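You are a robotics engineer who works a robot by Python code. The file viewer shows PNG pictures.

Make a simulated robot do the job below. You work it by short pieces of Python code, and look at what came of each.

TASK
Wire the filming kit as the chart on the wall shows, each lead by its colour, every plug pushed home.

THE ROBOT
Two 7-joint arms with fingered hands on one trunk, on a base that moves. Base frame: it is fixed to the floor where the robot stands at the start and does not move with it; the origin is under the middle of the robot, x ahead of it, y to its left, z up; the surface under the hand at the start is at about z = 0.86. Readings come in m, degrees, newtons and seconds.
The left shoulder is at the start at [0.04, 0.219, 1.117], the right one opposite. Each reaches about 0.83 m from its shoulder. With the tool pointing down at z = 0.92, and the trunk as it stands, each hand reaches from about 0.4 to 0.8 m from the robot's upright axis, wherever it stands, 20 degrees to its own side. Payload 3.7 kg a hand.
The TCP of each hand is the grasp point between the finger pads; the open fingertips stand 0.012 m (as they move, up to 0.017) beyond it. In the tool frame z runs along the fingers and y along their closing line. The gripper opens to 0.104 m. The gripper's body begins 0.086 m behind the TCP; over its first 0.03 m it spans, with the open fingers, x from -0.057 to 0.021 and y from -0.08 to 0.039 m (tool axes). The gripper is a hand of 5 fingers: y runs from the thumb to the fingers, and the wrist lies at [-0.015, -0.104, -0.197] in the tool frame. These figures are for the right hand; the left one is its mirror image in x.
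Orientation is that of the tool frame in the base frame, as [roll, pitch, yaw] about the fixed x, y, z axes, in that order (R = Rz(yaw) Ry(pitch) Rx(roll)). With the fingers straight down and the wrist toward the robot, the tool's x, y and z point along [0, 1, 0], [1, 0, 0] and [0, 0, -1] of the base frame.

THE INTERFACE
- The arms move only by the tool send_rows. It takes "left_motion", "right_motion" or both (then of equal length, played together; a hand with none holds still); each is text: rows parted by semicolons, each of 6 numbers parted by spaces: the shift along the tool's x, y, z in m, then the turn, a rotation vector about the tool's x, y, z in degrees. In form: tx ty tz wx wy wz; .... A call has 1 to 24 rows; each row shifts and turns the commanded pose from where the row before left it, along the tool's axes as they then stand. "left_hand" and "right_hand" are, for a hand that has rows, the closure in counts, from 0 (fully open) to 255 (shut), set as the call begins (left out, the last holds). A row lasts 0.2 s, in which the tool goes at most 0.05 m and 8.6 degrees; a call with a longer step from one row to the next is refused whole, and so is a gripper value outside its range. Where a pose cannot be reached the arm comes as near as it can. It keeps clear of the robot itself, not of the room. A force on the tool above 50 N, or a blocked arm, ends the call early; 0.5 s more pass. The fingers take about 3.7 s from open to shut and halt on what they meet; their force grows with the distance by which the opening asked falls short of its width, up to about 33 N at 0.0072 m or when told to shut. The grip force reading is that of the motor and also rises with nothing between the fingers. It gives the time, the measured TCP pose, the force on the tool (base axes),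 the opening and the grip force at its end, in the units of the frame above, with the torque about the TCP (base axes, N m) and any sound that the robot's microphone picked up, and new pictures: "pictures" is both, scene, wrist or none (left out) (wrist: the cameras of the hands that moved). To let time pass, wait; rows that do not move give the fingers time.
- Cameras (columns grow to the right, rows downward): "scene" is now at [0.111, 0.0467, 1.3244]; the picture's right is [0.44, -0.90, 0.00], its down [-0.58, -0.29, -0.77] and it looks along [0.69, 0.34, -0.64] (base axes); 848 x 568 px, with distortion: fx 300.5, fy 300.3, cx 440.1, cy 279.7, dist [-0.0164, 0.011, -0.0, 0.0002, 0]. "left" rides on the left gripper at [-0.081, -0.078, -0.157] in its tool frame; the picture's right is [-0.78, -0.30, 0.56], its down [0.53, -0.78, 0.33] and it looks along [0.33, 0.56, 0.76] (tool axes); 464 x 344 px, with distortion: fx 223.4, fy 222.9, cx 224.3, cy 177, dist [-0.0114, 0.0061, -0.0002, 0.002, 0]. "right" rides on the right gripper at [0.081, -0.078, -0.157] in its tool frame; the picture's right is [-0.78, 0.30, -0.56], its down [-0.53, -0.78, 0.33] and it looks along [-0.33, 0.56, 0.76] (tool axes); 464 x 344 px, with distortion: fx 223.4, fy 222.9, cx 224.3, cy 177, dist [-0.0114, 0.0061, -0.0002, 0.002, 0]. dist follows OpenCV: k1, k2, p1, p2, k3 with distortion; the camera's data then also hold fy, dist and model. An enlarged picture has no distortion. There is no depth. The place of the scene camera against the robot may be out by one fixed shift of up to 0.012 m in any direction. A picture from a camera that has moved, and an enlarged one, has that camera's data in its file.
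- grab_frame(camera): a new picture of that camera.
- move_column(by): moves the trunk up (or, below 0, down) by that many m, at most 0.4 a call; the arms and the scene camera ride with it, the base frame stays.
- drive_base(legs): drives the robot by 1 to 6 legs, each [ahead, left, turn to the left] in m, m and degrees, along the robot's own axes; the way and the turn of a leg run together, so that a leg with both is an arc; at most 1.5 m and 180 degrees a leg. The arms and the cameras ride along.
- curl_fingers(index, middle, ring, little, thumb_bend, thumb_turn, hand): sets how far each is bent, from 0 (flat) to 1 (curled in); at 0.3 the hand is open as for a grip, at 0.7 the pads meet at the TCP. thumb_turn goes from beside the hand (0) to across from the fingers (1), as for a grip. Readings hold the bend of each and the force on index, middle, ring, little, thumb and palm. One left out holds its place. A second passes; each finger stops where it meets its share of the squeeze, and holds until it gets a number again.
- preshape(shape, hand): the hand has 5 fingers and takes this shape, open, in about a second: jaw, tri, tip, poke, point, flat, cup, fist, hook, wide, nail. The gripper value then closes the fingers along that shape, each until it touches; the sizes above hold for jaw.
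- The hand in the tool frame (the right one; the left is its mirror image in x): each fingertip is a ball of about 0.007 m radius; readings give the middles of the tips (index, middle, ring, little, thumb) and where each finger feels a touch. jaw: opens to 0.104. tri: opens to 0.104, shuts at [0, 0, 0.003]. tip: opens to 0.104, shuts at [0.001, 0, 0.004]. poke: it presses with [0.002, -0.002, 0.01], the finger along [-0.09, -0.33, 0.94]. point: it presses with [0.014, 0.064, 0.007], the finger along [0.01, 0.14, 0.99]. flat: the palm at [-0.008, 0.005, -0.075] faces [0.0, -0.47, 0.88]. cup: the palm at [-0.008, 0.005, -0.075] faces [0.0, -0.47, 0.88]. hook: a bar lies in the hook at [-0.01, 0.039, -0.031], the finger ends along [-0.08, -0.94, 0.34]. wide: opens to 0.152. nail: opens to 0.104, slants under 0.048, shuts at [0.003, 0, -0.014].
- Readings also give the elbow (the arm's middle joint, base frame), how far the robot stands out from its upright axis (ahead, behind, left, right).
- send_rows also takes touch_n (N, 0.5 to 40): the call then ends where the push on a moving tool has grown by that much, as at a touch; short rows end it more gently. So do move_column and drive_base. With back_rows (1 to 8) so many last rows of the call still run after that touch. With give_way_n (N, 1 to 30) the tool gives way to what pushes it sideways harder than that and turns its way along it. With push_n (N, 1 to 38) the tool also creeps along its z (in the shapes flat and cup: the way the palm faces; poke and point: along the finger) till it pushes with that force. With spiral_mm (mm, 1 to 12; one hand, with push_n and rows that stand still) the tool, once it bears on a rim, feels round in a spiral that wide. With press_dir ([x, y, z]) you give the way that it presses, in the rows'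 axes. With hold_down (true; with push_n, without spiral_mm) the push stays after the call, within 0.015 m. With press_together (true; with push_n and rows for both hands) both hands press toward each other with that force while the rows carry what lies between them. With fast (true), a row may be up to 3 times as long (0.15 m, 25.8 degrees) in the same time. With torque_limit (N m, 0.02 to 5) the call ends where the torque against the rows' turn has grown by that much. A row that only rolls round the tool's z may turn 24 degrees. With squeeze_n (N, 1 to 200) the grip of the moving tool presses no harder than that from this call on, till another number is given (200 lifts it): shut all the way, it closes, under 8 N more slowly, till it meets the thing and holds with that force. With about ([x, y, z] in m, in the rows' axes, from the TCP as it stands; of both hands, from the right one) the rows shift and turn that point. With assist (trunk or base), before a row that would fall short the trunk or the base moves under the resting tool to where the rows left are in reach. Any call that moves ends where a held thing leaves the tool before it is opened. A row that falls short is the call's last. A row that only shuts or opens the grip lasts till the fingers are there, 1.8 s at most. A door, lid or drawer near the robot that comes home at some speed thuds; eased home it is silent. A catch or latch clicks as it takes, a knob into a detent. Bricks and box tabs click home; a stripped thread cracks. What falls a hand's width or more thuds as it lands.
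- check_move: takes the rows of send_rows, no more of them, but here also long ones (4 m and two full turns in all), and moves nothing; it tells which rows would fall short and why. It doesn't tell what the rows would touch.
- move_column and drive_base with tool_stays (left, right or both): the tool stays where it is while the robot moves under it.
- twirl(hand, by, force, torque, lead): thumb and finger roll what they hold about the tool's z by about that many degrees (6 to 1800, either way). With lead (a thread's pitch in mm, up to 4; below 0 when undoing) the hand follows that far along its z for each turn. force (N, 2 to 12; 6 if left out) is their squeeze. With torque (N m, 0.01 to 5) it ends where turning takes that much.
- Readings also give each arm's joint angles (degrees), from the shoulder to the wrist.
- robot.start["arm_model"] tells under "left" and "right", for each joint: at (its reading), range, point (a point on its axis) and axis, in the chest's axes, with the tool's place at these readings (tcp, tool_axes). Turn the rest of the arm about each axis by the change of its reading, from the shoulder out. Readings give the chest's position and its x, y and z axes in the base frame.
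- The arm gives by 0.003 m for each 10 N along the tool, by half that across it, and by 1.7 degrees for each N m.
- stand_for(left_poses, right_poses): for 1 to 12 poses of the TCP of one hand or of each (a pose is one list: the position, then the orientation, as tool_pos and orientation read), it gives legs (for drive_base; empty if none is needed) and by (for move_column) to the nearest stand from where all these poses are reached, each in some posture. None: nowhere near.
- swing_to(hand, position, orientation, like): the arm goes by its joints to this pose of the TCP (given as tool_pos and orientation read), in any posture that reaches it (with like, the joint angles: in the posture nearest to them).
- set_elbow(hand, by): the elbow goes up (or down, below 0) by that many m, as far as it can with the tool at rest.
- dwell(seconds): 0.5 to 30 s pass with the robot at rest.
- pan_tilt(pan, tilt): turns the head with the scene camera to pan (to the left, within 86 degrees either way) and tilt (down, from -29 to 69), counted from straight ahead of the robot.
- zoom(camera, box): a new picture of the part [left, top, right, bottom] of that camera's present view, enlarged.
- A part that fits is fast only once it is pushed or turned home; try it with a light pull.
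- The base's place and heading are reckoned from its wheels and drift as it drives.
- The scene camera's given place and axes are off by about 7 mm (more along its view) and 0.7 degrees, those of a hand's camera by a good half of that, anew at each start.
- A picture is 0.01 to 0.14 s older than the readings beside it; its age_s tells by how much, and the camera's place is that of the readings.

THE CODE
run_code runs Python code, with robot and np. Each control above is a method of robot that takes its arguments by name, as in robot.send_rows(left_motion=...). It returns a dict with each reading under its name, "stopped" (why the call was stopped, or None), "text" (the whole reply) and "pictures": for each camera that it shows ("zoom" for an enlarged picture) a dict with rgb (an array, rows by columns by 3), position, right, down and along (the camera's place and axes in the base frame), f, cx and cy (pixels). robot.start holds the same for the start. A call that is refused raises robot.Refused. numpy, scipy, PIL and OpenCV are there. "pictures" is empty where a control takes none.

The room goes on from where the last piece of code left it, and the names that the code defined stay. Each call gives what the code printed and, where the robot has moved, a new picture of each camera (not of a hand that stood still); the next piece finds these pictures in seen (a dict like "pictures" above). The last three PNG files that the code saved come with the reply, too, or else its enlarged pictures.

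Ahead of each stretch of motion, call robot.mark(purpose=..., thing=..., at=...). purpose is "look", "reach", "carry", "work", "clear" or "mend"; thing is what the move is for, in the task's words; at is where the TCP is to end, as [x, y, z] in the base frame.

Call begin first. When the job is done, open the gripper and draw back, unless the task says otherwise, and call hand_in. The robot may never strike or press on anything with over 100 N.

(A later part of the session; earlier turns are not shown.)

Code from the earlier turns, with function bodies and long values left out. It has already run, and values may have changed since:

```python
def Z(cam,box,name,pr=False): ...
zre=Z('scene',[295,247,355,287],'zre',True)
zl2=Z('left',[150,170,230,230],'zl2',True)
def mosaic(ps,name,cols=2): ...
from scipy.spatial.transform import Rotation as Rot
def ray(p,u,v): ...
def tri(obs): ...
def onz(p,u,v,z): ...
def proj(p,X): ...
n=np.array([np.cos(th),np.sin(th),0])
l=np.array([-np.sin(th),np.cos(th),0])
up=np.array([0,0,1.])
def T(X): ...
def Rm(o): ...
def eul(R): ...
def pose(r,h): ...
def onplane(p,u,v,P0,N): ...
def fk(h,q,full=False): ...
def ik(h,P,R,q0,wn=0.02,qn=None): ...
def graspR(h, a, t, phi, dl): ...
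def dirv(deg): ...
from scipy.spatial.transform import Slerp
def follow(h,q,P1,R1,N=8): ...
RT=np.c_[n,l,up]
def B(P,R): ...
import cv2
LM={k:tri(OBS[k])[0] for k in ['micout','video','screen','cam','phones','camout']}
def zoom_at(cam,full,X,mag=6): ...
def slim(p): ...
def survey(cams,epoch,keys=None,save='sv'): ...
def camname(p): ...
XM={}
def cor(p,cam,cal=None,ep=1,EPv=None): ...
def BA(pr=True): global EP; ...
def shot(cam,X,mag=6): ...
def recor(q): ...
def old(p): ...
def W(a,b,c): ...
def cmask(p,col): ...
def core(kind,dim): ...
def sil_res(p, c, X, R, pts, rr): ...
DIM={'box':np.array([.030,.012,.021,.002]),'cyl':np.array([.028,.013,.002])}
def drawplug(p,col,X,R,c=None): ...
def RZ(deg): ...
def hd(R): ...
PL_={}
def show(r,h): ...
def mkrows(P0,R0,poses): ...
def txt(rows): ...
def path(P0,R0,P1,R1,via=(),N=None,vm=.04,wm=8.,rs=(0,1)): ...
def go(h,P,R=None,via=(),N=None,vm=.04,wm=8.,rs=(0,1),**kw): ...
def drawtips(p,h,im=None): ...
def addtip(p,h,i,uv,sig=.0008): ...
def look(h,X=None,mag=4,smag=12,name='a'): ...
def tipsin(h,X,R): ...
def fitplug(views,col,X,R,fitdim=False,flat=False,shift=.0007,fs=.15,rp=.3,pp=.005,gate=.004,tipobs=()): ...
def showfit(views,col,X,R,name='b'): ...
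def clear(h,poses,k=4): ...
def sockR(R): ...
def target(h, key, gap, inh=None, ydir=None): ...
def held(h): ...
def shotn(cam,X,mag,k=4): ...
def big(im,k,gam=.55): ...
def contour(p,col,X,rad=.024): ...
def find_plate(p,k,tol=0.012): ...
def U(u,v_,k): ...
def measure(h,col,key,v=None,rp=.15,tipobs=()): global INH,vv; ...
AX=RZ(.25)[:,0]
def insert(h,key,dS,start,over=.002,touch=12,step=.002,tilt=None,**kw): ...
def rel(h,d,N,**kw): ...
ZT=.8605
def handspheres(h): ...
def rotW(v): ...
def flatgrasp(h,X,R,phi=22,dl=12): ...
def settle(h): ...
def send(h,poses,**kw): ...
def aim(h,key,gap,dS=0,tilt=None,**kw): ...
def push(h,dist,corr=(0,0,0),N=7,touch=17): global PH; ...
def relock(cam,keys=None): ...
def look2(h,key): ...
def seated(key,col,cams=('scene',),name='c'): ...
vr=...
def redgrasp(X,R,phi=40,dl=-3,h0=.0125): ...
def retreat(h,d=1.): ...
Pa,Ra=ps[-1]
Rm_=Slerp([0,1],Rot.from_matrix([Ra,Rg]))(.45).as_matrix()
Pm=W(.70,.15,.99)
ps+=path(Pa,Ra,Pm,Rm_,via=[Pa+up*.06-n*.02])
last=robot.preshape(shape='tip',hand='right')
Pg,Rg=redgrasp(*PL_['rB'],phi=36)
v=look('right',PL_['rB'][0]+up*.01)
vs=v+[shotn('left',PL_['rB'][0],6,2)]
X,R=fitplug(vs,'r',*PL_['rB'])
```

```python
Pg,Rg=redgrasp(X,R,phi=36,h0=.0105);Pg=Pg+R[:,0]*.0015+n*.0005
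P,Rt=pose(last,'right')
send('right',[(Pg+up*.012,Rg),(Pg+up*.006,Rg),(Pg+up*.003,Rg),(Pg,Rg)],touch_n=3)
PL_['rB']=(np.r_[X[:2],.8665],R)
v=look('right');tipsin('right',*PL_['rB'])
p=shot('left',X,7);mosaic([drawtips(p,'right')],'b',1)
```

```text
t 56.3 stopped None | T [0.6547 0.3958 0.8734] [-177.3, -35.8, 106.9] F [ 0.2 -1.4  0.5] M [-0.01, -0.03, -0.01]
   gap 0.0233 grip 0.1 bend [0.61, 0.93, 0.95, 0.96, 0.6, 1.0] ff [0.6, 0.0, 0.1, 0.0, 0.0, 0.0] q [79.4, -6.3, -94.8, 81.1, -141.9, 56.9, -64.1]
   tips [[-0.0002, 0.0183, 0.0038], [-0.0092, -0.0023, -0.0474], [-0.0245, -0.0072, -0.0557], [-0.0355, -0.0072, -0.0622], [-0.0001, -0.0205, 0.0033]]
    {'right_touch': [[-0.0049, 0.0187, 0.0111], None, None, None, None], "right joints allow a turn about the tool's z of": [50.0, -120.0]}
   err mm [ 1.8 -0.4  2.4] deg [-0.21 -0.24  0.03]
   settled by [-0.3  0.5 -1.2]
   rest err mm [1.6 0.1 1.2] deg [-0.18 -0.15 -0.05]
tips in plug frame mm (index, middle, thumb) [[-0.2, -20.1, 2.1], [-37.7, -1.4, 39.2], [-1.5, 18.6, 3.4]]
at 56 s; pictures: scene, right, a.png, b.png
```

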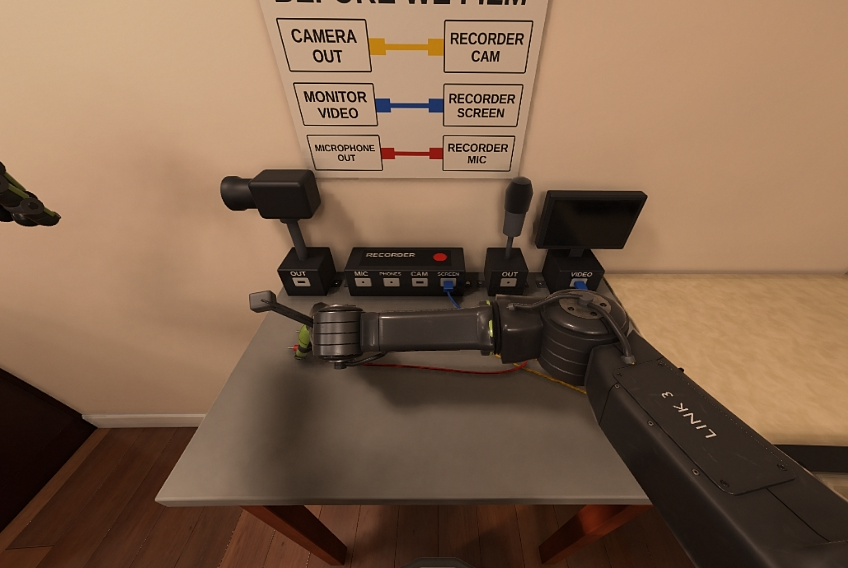

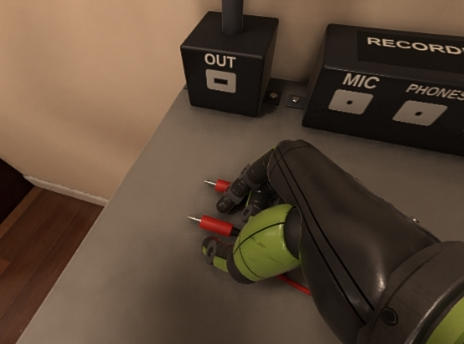

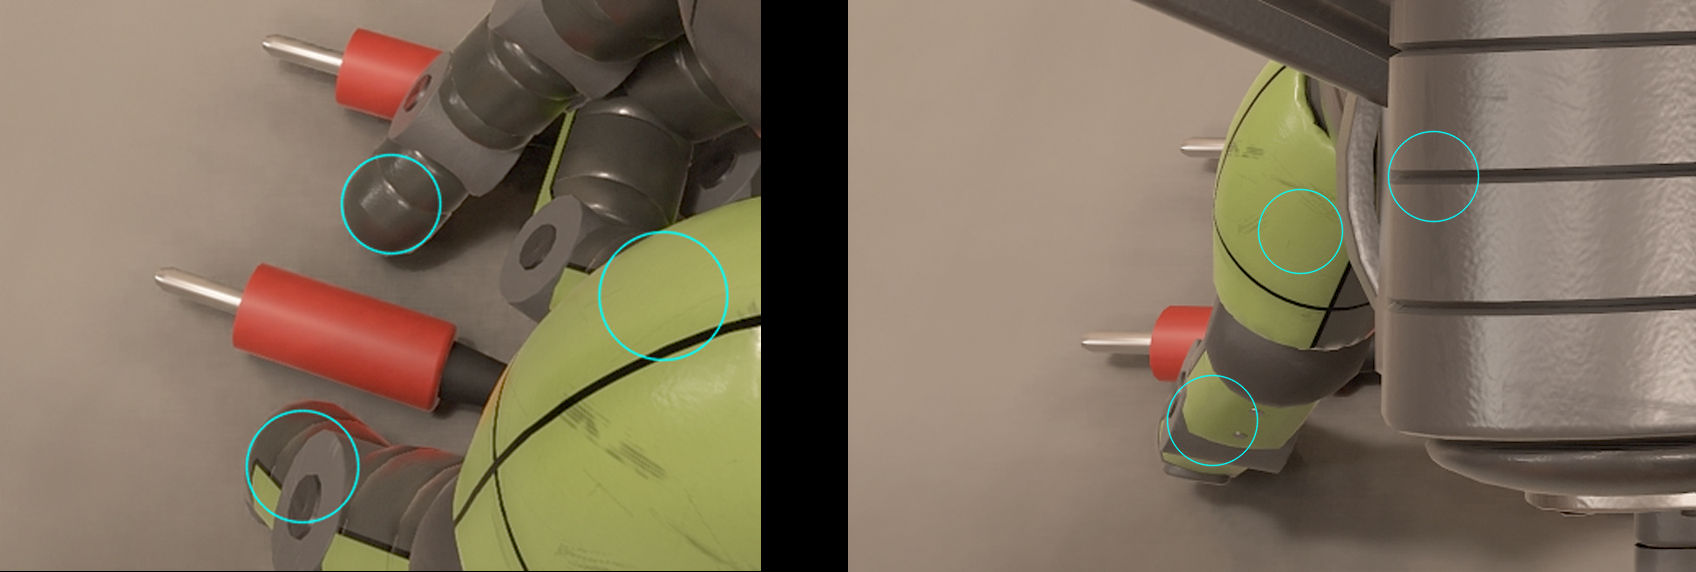

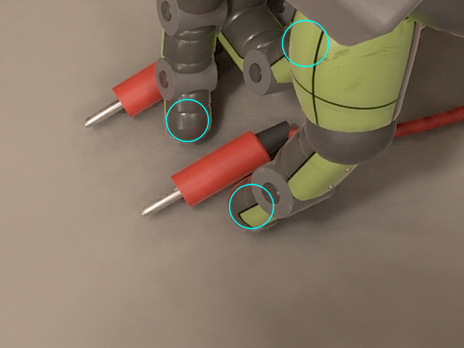

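```python
rel('right',-up*.0006,1,hand=255,still=6,squeeze_n=18)
v=look('right');vs=v+[shotn('left',PL_['rB'][0],6,2)]
X,R=fitplug(vs,'r',*PL_['rB']);print(T(X),hd(R),fitplug.sd,fitplug.sh*1000);showfit(vs,'r',X,R);tipsin('right',X,R)
```

```text
t 58.7 stopped None | T [0.6529 0.3953 0.8722] [-177.2, -35.8, 106.8] F [-0.1 -0.5  1.7] M [0.02, -0.01, 0.0]
   gap 0.0069 grip 8.4 bend [0.69, 1.0, 1.0, 1.0, 0.66, 1.0] ff [6.6, 0.0, 0.1, 0.0, 7.2, 0.0] q [79.3, -6.4, -94.9, 81.0, -141.9, 56.9, -64.1]
   tips [[0.0021, 0.0078, 0.0036], [-0.0087, -0.0031, -0.0579], [-0.0242, -0.0048, -0.0643], [-0.0373, -0.0057, -0.0704], [0.0002, -0.013, 0.0032]]
    {'left_mean force': [0.14, 0.12, -0.08], 'right_mean force': [-0.03, -0.29, 1.44], 'right_touch': [[0.0005, 0.0029, 0.0046], None, None, None, [-0.0007, -0.0072, 0.0046]], "right joints allow a turn about the tool's z of": [50.0, -120.0]}
   err mm [-1.5 -1.   0.6] deg [-0.02 -0.01  0.04]
   settled by [ 1.2  0.7 -0.6]
   rest err mm [-0.3 -0.2 -0. ] deg [ 0.11 -0.02  0.05]
[0.6514 0.3999 0.8649] [93.4  2.   1.4 87.6] [0.5 0.5 0.9 1.1 5.4 0.7] [[ 0.7451 -0.1493  0.0593]
 [-1.0363  0.4327 -0.1305]
 [ 0.2686 -0.2773  0.0409]]
tips in plug frame mm (index, middle, thumb) [[-0.5, -10.3, 5.0], [-43.2, 2.4, 50.0], [-1.1, 10.6, 4.5]]
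at 59 s; pictures: scene, right, a.png, b.png
```

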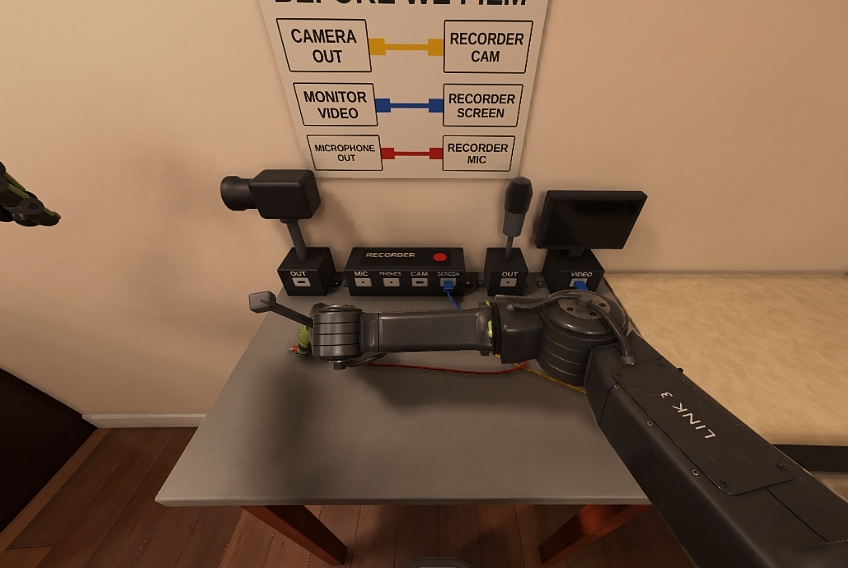

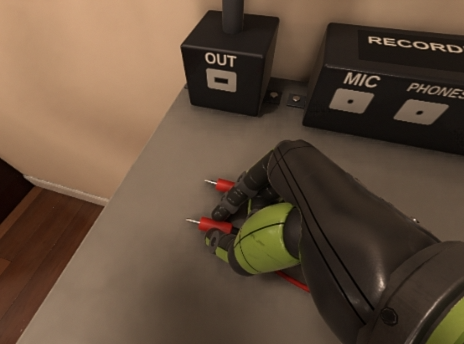

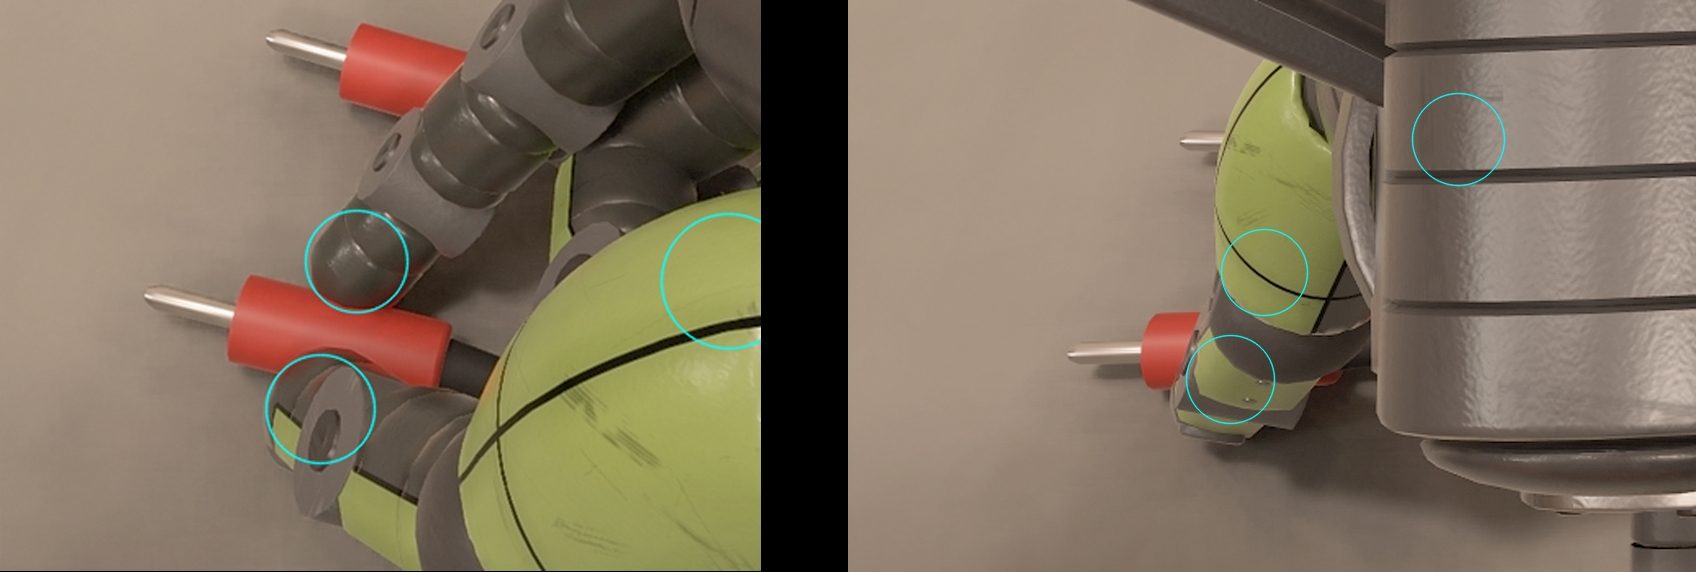

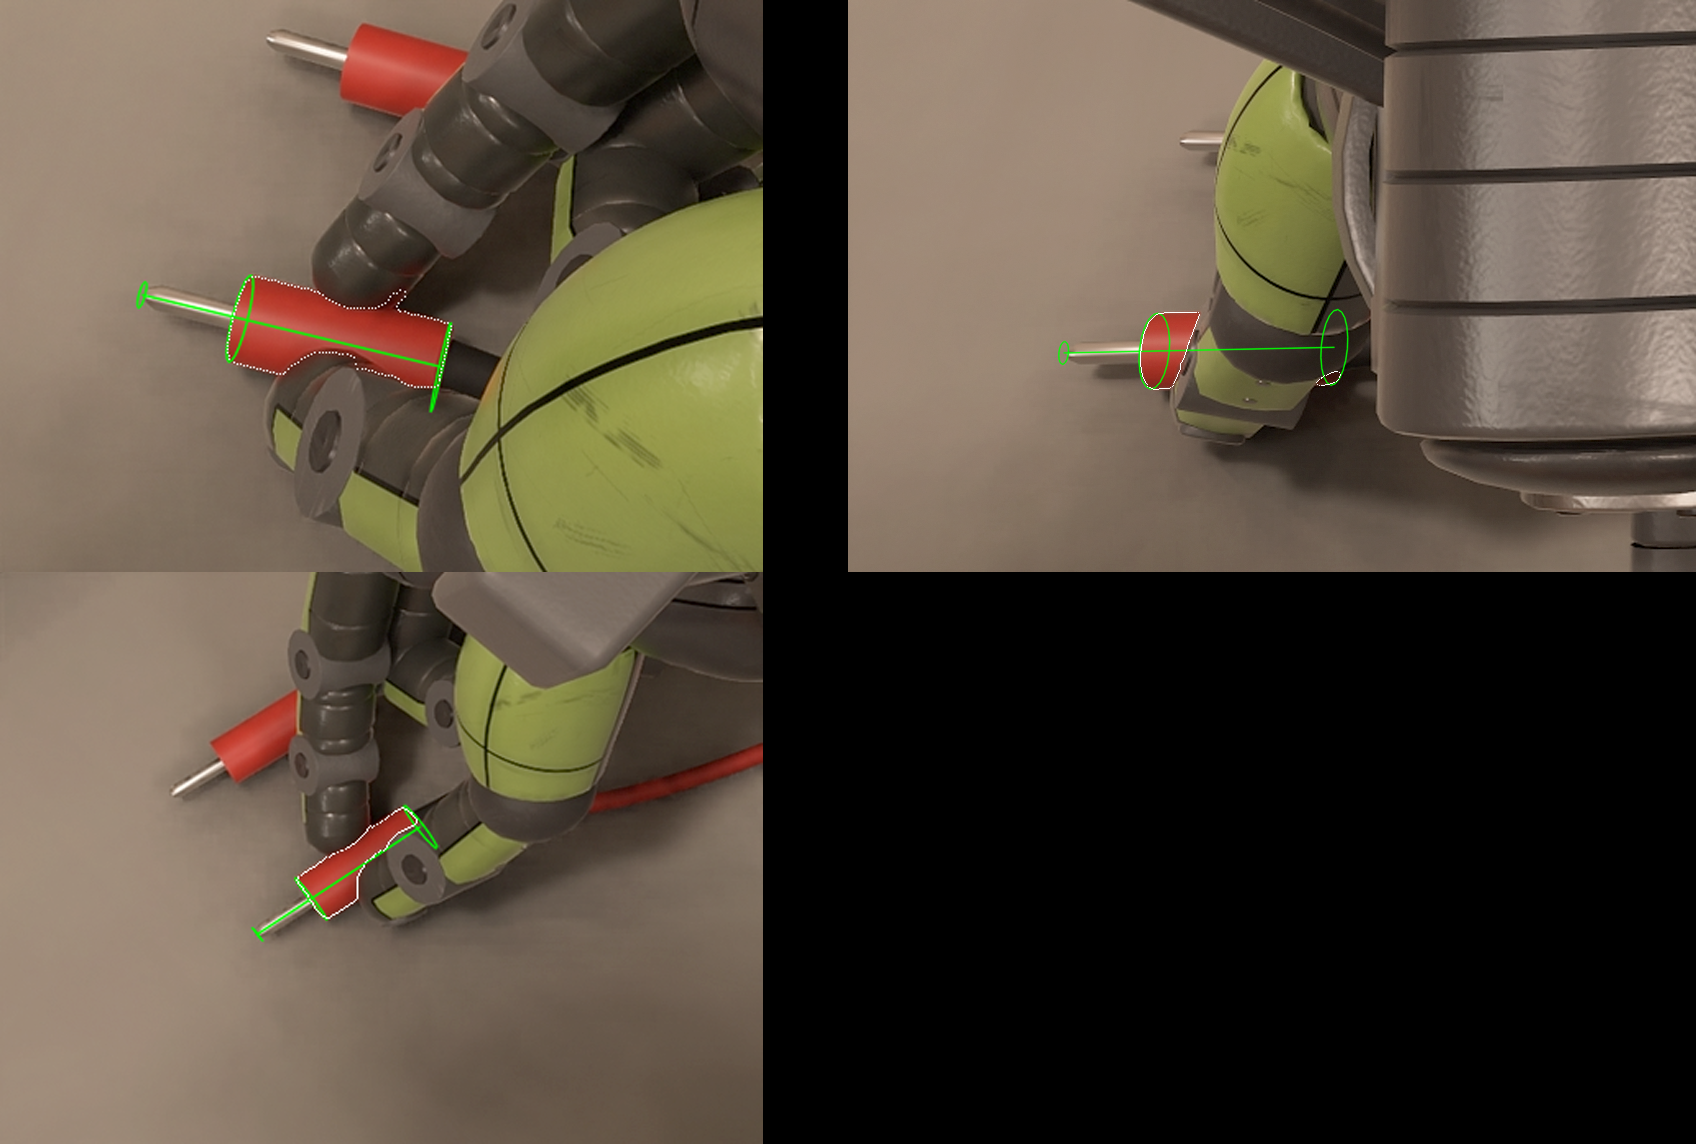

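```python
PIN=.0135
P,Rt=pose(last,'right');X[2]=.8662;INH=(Rt.T@(X-P),Rt.T@R)
def ydir(roll): return l*np.cos(np.radians(roll))+up*np.sin(np.radians(roll))
P1,R1=target('right','micout',PIN+.01,ydir=ydir(60))
robot.mark(purpose='carry',thing='red plug to microphone OUT',at=list(P1))
send('right',[(P+up*.005,Rt),(P+up*.015-l*.002,Rt),(P+up*.03-l*.008,Rt)])
v=look('right');vs=v+[shotn('left',held('right')[0],6,2)]
X,R=fitplug(vs,'r',*held('right'));print(T(X),hd(R),fitplug.sd,fitplug.sh*1000);showfit(vs,'r',X,R,'a');tipsin('right',X,R)
```

```text
t 59.8 stopped None | T [0.6517 0.3877 0.9017] [-177.3, -35.8, 106.9] F [ 0.9  0.7 -0.3] M [-0.03, 0.01, 0.0]
   gap 0.0069 grip 8.1 bend [0.69, 1.0, 1.0, 1.0, 0.66, 1.0] ff [6.2, 0.0, 0.1, 0.0, 6.2, 0.1] q [82.4, -4.7, -92.8, 84.3, -138.8, 59.3, -65.0]
   tips [[0.0021, 0.0078, 0.0036], [-0.0097, -0.0014, -0.0587], [-0.0248, -0.0037, -0.0665], [-0.037, -0.0046, -0.0707], [0.0002, -0.013, 0.0032]]
    {'right_touch': [[0.0012, 0.0037, 0.0051], None, None, None, [-0.0015, -0.0072, 0.005]], "right joints allow a turn about the tool's z of": [60.0, -130.0]}
   err mm [-2.5 -0.3  0.1] deg [-0.13 -0.07  0.04]
   settled by [ 0.6  0.2 -0.4]
   rest err mm [-1.8 -0.1 -0.2] deg [-0.09 -0.08  0.03]
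[0.65  0.392 0.895] [92.5  2.2 -0.  87.8] [0.5 0.5 0.9 1.2 3.4 0.7] [[ 0.2185 -0.3132 -0.2119]
 [-0.7673  0.369  -0.0417]
 [ 0.5563 -0.0502  0.2335]]
tips in plug frame mm (index, middle, thumb) [[-0.4, -10.0, 4.4], [-44.4, -0.7, 50.0], [-1.4, 10.8, 4.4]]
at 60 s; pictures: scene, right, a.png
```

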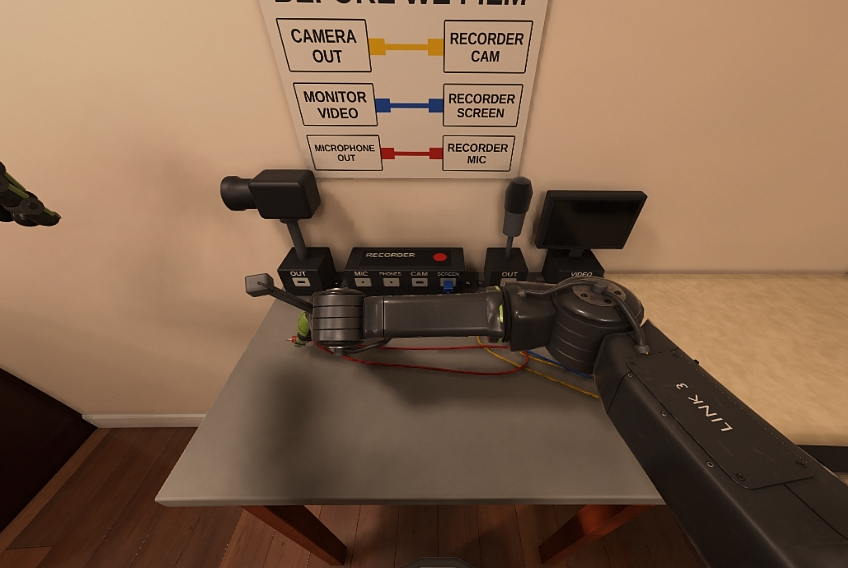

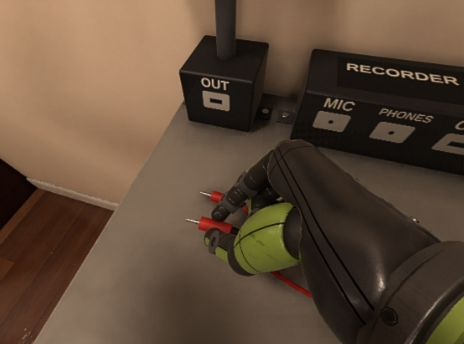

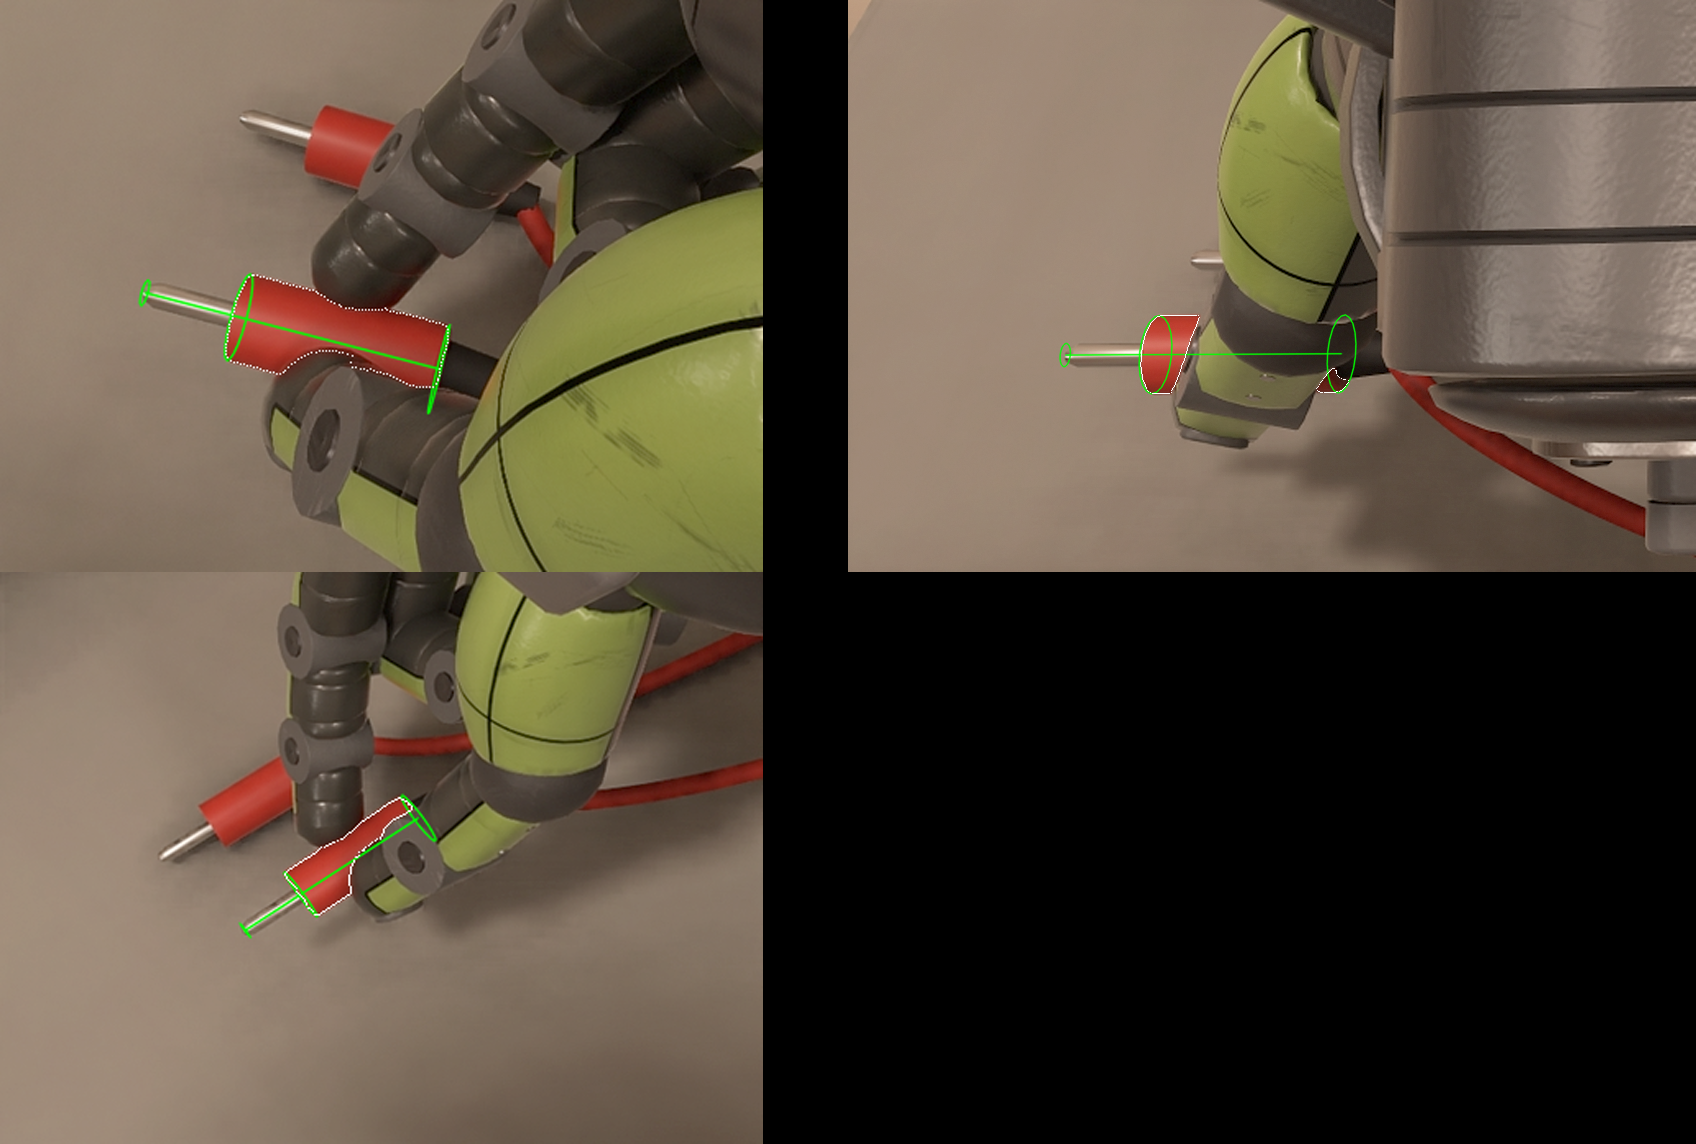

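```python
def fixroll():
    global INH
    a=INH[1][:,0];y=np.array([0,-1.,0]);y-=a*(a@y);y/=np.linalg.norm(y);INH=(INH[0],np.c_[a,y,np.cross(a,y)])
P,Rt=pose(last,'right');INH=(Rt.T@(X-P),Rt.T@R);fixroll()
YD=ydir(60)
P1,R1=target('right','micout',PIN+.008,ydir=YD)
ps=path(P,Rt,P1,R1,via=[W(.60,.28,.98),W(.62,0,.98)],vm=.033)
clear('right',ps);clear('right',[target('right','micout',0,ydir=YD)]);send('right',ps,check=True)
send('right',ps,still=1)
dS=measure('right','r','micout');fixroll();tipsin('right',*held('right'))
```

```text
clearance [(('pip', 'table'), (0.0223, 15)), (('ring', 'table'), (0.0309, 15)), (('index', 'table'), (0.0359, 15)), (('index', 'micb'), (0.0363, 15))]
clearance [(('index', 'micb'), (0.0148, 0)), (('thumb', 'micb'), (0.0151, 0)), (('pip', 'table'), (0.0223, 0)), (('ring', 'table'), (0.0309, 0))]
16 every row is in reach
right fingertips at the last pose, as now bent (base frame): [[0.734, 0.218, 0.899], [0.703, 0.172, 0.932], [0.685, 0.171, 0.933], [0.672, 0.17, 0.933], [0.729, 0.228, 0.917]]
t 61.4 stopped stopped in row 7 (right hand): the held thing left the tool; the commanded pose is now the measured one | T [0.6269 0.2031 0.9575] [-145.1, -41.9, 52.4] F [ 0.5 -0.5  0.2] M [0.02, -0.02, 0.03]
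   gap 0.0003 grip 2.6 bend [0.69, 0.93, 0.95, 0.97, 0.7, 1.0] ff [0.0, 0.1, 0.1, 0.0, 0.1, 0.0] q [78.2, 25.4, -78.7, 120.8, -133.2, 80.6, -30.1]
   tips [[0.002, 0.0051, 0.0039], [-0.0089, -0.004, -0.0471], [-0.0247, -0.0068, -0.0557], [-0.0364, -0.0076, -0.0621], [-0.0004, -0.0079, 0.0029]]
    {"right joints allow a turn about the tool's z of": [250.0, -40.0], 'stopped in row 7 (right hand)': 'the held thing left the tool; the commanded pose is now the measured one'}
   err mm [-135.3  222.1   50. ] deg [-25.18 -28.54  49.1 ]
   settled by [-0.   0.9  1.6]
   rest err mm [-135.3  223.    51.6] deg [-25.17 -28.69  49.11]
   relock right ['cam', 'phones', 'camout', 'mic', 'dot'] [-0.4 -0.3 -1.2] [ 1.   0.9 -0.1]
   relock scene ['cam', 'phones', 'camout', 'mic'] [0.4 0.  0.1] [ 0.1 -0.2 -0.2]
   relock left ['cam', 'phones', 'camout', 'mic', 'dot'] [ 0.6 -0.4  0. ] [-0.1 -0.2  0.1]
Traceback (most recent call last):
  File "code52", line 10, in <module>
    dS=measure('right','r','micout');fixroll();tipsin('right',*held('right'))
  File "code29", line 11, in measure
    X,R=fitplug(v,col,*held(h),rp=rp,tipobs=tipobs);X,R=fitplug(v,col,X,R,rp=rp,fs=.1,gate=.0015,tipobs=tipobs);showfit(v,col,X,R)
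        ~~~~~~~^^^^^^^^^^^^^^^^^^^^^^^^^^^^^^^^^^^^
  File "code24", line 12, in fitplug
    for soft in(1,.4,fs): s=least_squares(f,x,args=(soft,),x_scale=np.r_[[.001]*3,[.05]*3,[.001]*(nd+3*nv)],max_nfev=40);x=s.x
                            ~~~~~~~~~~~~~^^^^^^^^^^^^^^^^^^^^^^^^^^^^^^^^^^^^^^^^^^^^^^^^^^^^^^^^^^^^^^^^^^^^^^^^^^^^^^^
  File "code24", line 7, in f
    r_=np.concatenate([sil_res(p,c,Xn+s_,Rn,pts,rr) for p,c,s_ in zip(views,cs,sh) if len(c)])*1000/soft
       ~~~~~~~~~~~~~~^^^^^^^^^^^^^^^^^^^^^^^^^^^^^^^^^^^^^^^^^^^^^^^^^^^^^^^^^^^^^^^^^^^^^^^^^
ValueError: need at least one array to concatenate
at 61 s; pictures: scene, right, 774_zoom.png, 776_zoom.png, 778_zoom.png
```

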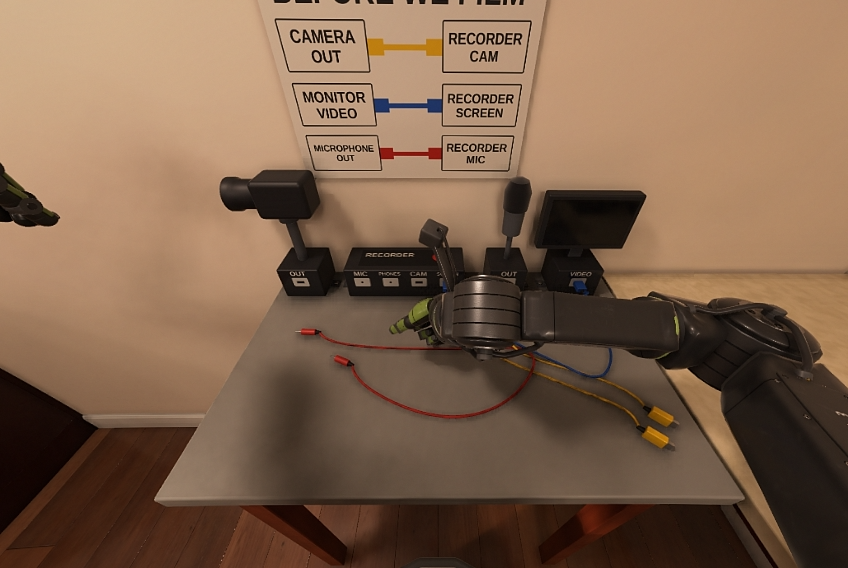

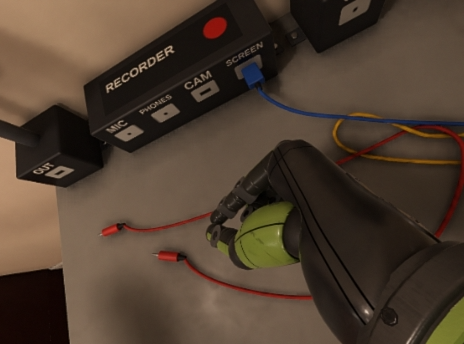

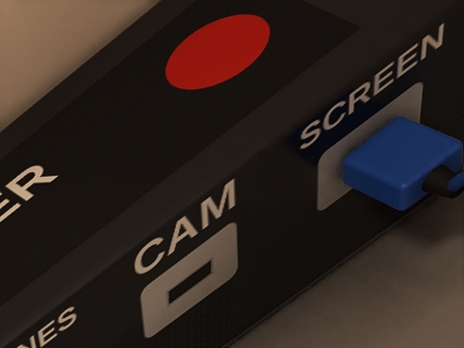

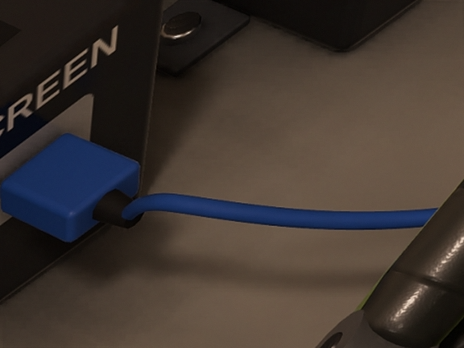

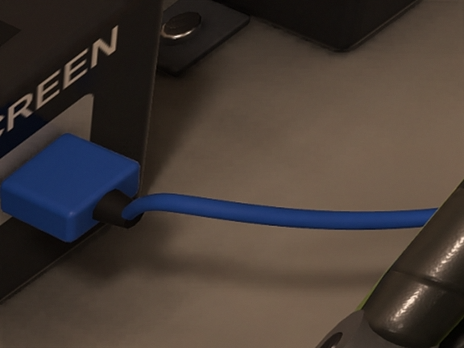

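```python
X0=onz(cor(seen['scene'],'scene'),342,361,.8665)
vs=[relock(c)(shotn(c,X0,m,2)) for c,m in(('right',5),('scene',12),('left',6))]
X,R=fitplug(vs,'r',X0,RZ(62),gate=.008);X,R=fitplug(vs,'r',X,R);print(T(X),hd(R),fitplug.sd);showfit(vs,'r',X,R,'a');PL_['rB']=(X,R)
robot.mark(purpose='mend',thing='dropped red plug',at=list(X))
last=robot.preshape(shape='nail',hand='right');show(last,'right');settle('right')
c=np.array(last['chest position']);Rc_=np.array(last['chest axes']).T
for phi in(0,12,20):
    for roll in(0,15,30,45,70):
        Rt=graspR('right',AX,-ydir(roll),phi,0);o=[]
        for key in('micout','mic'):
            P=LM[key]-AX*.017+Rt[:,2]*.008
            q,e=follow('right',last['right_joint angles'],Rc_.T@(P-c),Rc_.T@Rt,4);print(phi,roll,key,q.round(),round(e,1),end=' ');clear('right',[(P,Rt)],2)
```

```text
relock right ['cam', 'phones', 'camout', 'mic', 'dot'] [-0.4 -0.3 -1.2] [ 1.   0.9 -0.1]
   relock scene ['cam', 'phones', 'camout', 'mic'] [0.4 0.  0.1] [ 0.1 -0.2 -0.2]
   relock left ['cam', 'phones', 'camout', 'mic', 'dot'] [ 0.6 -0.4  0. ] [-0.1 -0.2  0.1]
[0.6243 0.314  0.8668] [66.4  0.7 -1.3 88.6] [0.5 0.5 0.9 0.6 2.7 0.2]
t 62.3 stopped None | T [0.6281 0.2038 0.9582] [-145.2, -41.9, 52.3] F [ 0.4 -0.3 -0.1] M [-0.01, 0.02, -0.01]
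   gap 0.0947 grip 0.0 bend [0.33, 0.93, 0.95, 0.96, 0.34, 0.98] ff [0.0, 0.0, 0.0, 0.0, 0.0, 0.0] q [78.3, 25.4, -78.7, 120.7, -133.0, 80.6, -30.1]
   tips [[0.0, 0.0537, 0.0042], [-0.0089, -0.004, -0.0471], [-0.0249, -0.0069, -0.0549], [-0.0364, -0.0076, -0.0621], [-0.0003, -0.0566, 0.0022]]
   settled by [-1.4  0.4 -0.5]
0 0 micout [  88.    5.  -91.   47. -119.  112.  -53.] 0.0 clearance [(('thumb', 'micb'), (0.0031, 0)), (('index', 'micb'), (0.0035, 0))]
0 0 mic [  89.  -23.  -90.   34. -114.  106.  -38.] 116.2 clearance [(('cam', 'camera'), (-0.022, 0)), (('bracket', 'camera'), (-0.012, 0))]
0 15 micout [  87.   13.  -84.   54. -113.  107.  -53.] 0.0 clearance [(('cam', 'mic'), (-0.0028, 0)), (('bracket', 'mic'), (0.0006, 0))]
0 15 mic [  90.  -23.  -90.   29. -105.   98.  -40.] 82.6 clearance [(('wrist', 'camera'), (-0.0009, 0)), (('index', 'rec'), (0.0004, 0))]
0 30 micout [  84.   20.  -77.   58. -106.  100.  -55.] 0.0 clearance [(('cam', 'mic'), (-0.022, 0)), (('bracket', 'mic'), (-0.012, 0))]
0 30 mic [ 90. -23. -90.  23. -95.  89. -44.] 50.8 clearance [(('index', 'rec'), (-0.0015, 0)), (('thumb', 'rec'), (0.0026, 0))]
0 45 micout [ 81.  26. -71.  60. -98.  94. -59.] 0.0 clearance [(('cam', 'mon'), (-0.0156, 0)), (('bracket', 'mon'), (-0.0073, 0))]
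0 45 mic [ 89. -23. -90.  16. -85.  82. -51.] 23.0 clearance [(('index', 'rec'), (-0.0035, 0)), (('thumb', 'rec'), (0.0063, 0))]
0 70 micout [ 72.  32. -61.  56. -82.  86. -70.] 0.0 clearance [(('cam', 'mon'), (-0.022, 0)), (('bracket', 'mon'), (-0.012, 0))]
0 70 mic [ 78. -13. -60.  27. -97.  75. -58.] 0.0 clearance [(('index', 'table'), (-0.0049, 0)), (('index', 'rec'), (-0.0035, 0))]
12 0 micout [  87.   12.  -90.   64. -125.  110.  -39.] 0.0 clearance [(('thumb', 'micb'), (0.0083, 0)), (('index', 'micb'), (0.0087, 0))]
12 0 mic [  87.  -23.  -90.   39. -122.  104.  -31.] 97.8 clearance [(('cam', 'camera'), (-0.022, 0)), (('bracket', 'camera'), (-0.012, 0))]
12 15 micout [  85.   19.  -83.   69. -119.  103.  -39.] 0.0 clearance [(('cam', 'mic'), (-0.0066, 0)), (('bracket', 'mic'), (0.0034, 0))]
12 15 mic [  89.  -23.  -90.   34. -112.   95.  -30.] 63.9 clearance [(('index', 'rec'), (0.006, 0)), (('thumb', 'rec'), (0.0065, 0))]
12 30 micout [  82.   26.  -77.   73. -112.   96.  -40.] 0.0 clearance [(('cam', 'mic'), (-0.022, 0)), (('bracket', 'mic'), (-0.012, 0))]
12 30 mic [  89.  -23.  -90.   28. -103.   86.  -32.] 30.7 clearance [(('thumb', 'rec'), (0.0059, 0)), (('index', 'rec'), (0.006, 0))]
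12 45 micout [  78.   32.  -71.   74. -104.   87.  -43.] 0.0 clearance [(('cam', 'mon'), (-0.0117, 0)), (('bracket', 'mon'), (-0.0017, 0))]
12 45 mic [  87.  -23.  -83.   21. -100.   79.  -38.] 0.5 clearance [(('index', 'rec'), (0.006, 0)), (('thumb', 'rec'), (0.009, 0))]
12 70 micout [ 68.  39. -61.  72. -87.  75. -54.] 0.0 clearance [(('cam', 'mon'), (-0.0124, 0)), (('index', 'table'), (-0.0044, 0))]
12 70 mic [  72.   -5.  -63.   50. -107.   68.  -34.] 0.0 clearance [(('index', 'table'), (-0.0048, 0)), (('index', 'rec'), (0.0061, 0))]
20 0 micout [  85.   15.  -90.   72. -130.  109.  -31.] 0.0 clearance [(('index', 'micb'), (0.0103, 0)), (('thumb', 'micb'), (0.0104, 0))]
20 0 mic [  86.  -23.  -90.   41. -128.  103.  -26.] 87.5 clearance [(('cam', 'camera'), (-0.0206, 0)), (('bracket', 'camera'), (-0.0106, 0))]
20 15 micout [  83.   22.  -83.   78. -124.  102.  -30.] 0.0 clearance [(('cam', 'mic'), (-0.0009, 0)), (('thumb', 'micb'), (0.0084, 0))]
20 15 mic [  88.  -23.  -90.   37. -118.   94.  -23.] 54.0 clearance [(('index', 'rec'), (0.0072, 0)), (('thumb', 'rec'), (0.0087, 0))]
20 30 micout [  80.   29.  -76.   81. -118.   93.  -31.] 0.0 clearance [(('cam', 'mic'), (-0.0064, 0)), (('bracket', 'mic'), (0.0036, 0))]
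20 30 mic [  88.  -23.  -90.   32. -109.   85.  -23.] 20.5 clearance [(('index', 'rec'), (0.0072, 0)), (('thumb', 'rec'), (0.0079, 0))]
20 45 micout [  76.   35.  -70.   82. -110.   84.  -33.] 0.0 clearance [(('index', 'micb'), (0.008, 0)), (('index', 'table'), (0.0098, 0))]
20 45 mic [  81.  -18.  -71.   37. -121.   81.  -24.] 0.0 clearance [(('index', 'rec'), (0.0073, 0)), (('index', 'table'), (0.0094, 0))]
20 70 micout [ 66.  42. -61.  80. -92.  68. -43.] 0.0 clearance [(('index', 'table'), (-0.0044, 0)), (('index', 'micb'), (0.008, 0))]
20 70 mic [  70.   -3.  -65.   58. -116.   66.  -20.] 0.0 clearance [(('index', 'table'), (-0.0048, 0)), (('index', 'rec'), (0.0073, 0))]
at 62 s; pictures: scene, right, a.png
```

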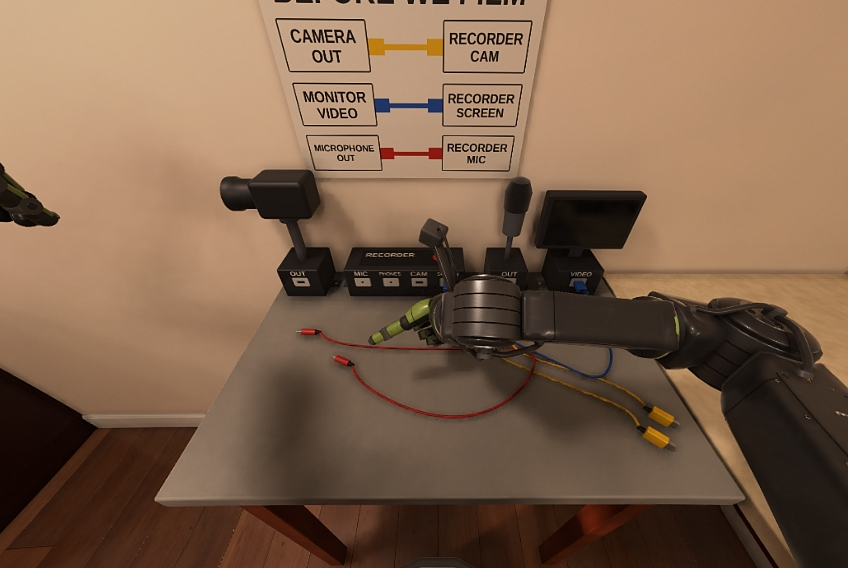

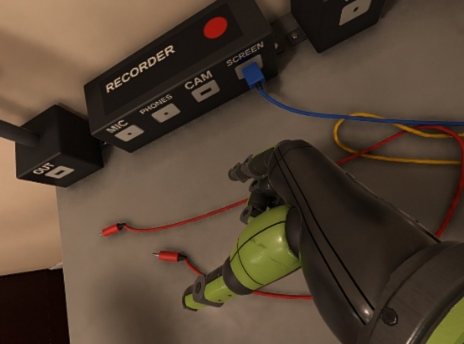

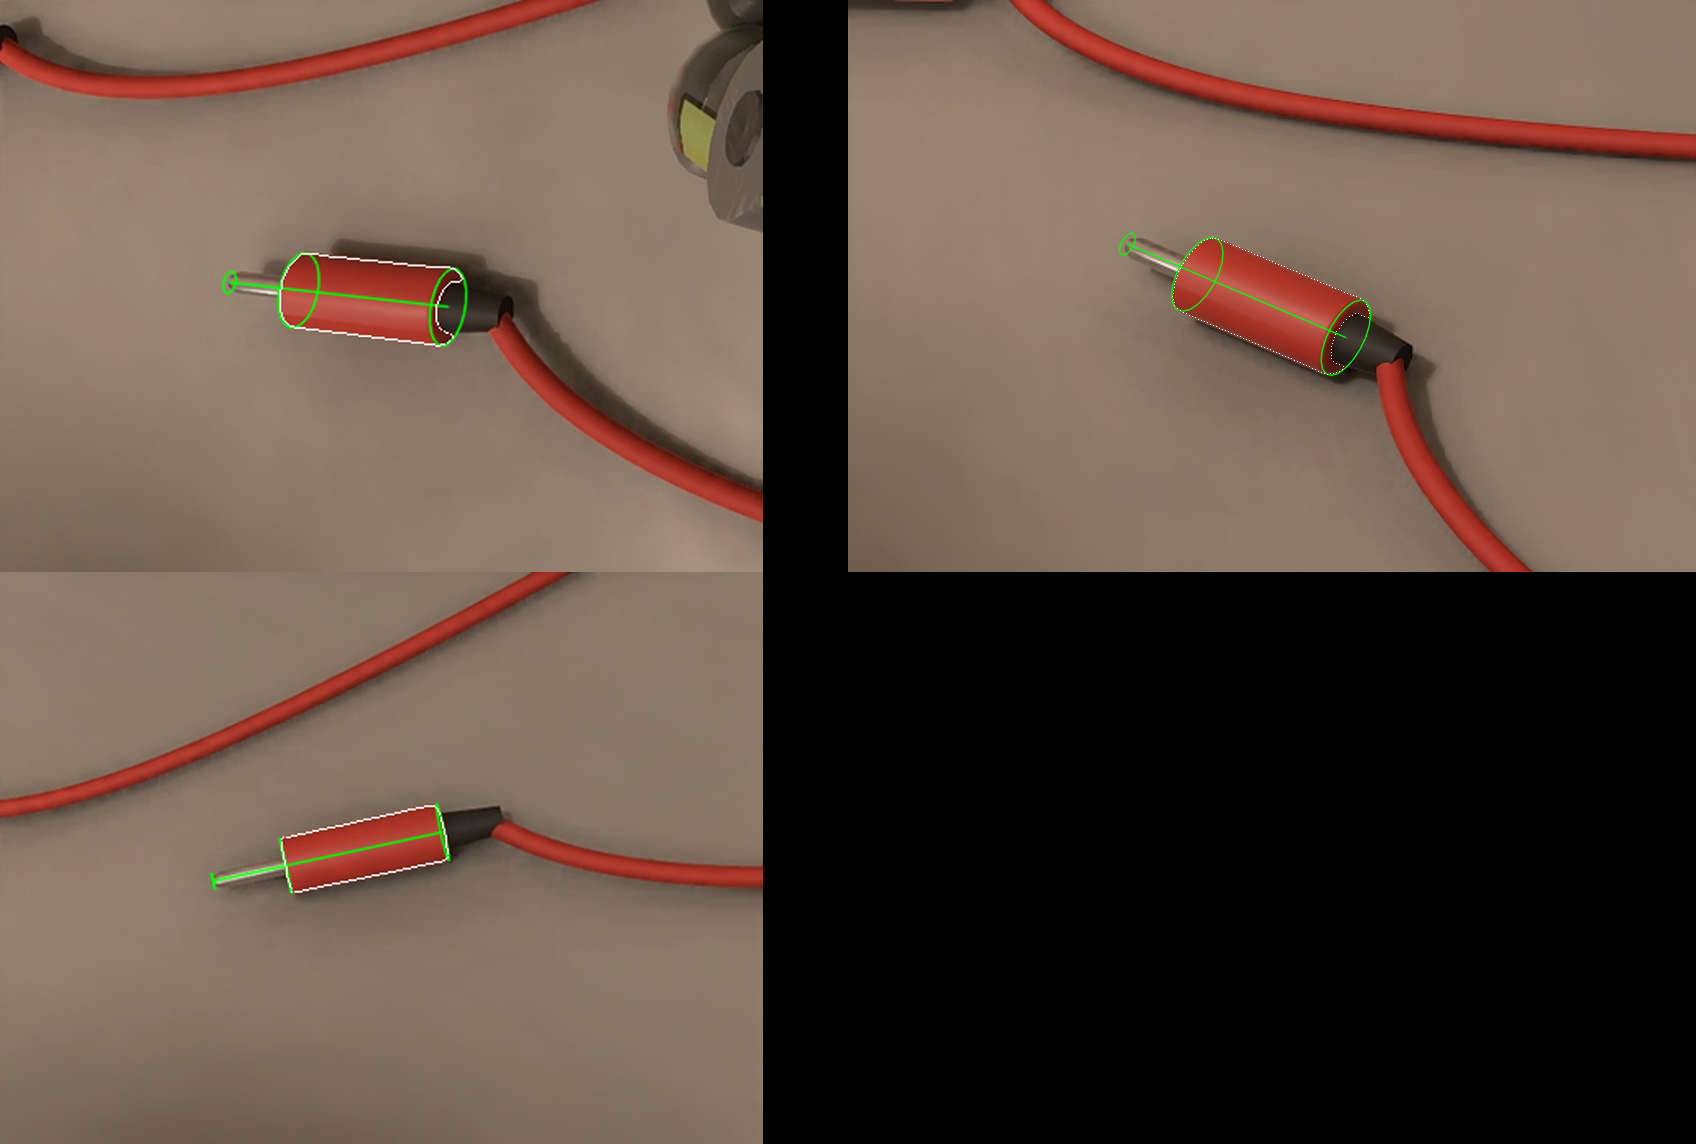

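```python
X,R=PL_['rB']
Pg,Rg=redgrasp(X,R,phi=0,dl=0,h0=.0)
robot.mark(purpose='mend',thing='dropped red plug',at=list(Pg))
go('right',Pg+up*.028,Rg,via=[Pg+up*.08],hand=196,N=13,still=1)
P,Rt=pose(last,'right')
v=look('right',X+up*.02,3,9);p=shot('left',X+up*.03,4);mosaic([{'rgb':cv2.resize(drawtips(p,'right')['rgb'],None,fx=2,fy=2)}],'b',1)
```

```text
t 65.6 stopped None | T [0.6239 0.3085 0.8889] [180.0, 0.5, 84.7] F [ 0.7 -0.2 -0.1] M [0.0, 0.03, 0.0]
   gap 0.0242 grip 0.1 bend [0.72, 0.93, 0.95, 0.96, 0.5, 1.0] ff [0.0, 0.0, 0.1, 0.1, 0.0, 0.0] q [91.3, -19.6, -97.4, 72.7, -119.7, 99.4, -65.2]
   tips [[0.0014, 0.0186, -0.0135], [-0.0089, -0.004, -0.0471], [-0.0249, -0.0069, -0.0549], [-0.0369, -0.0077, -0.062], [0.0021, -0.0201, -0.0158]]
    {"right joints allow a turn about the tool's z of": [10.0, -90.0]}
   err mm [ 1.4 -1.4  0.4] deg [-0.46  0.2   0.08]
   settled by [-0.2  0.8  0. ]
   rest err mm [ 1.2 -0.6  0.4] deg [-0.4   0.1   0.04]
at 66 s; pictures: scene, right, a.png, b.png
```

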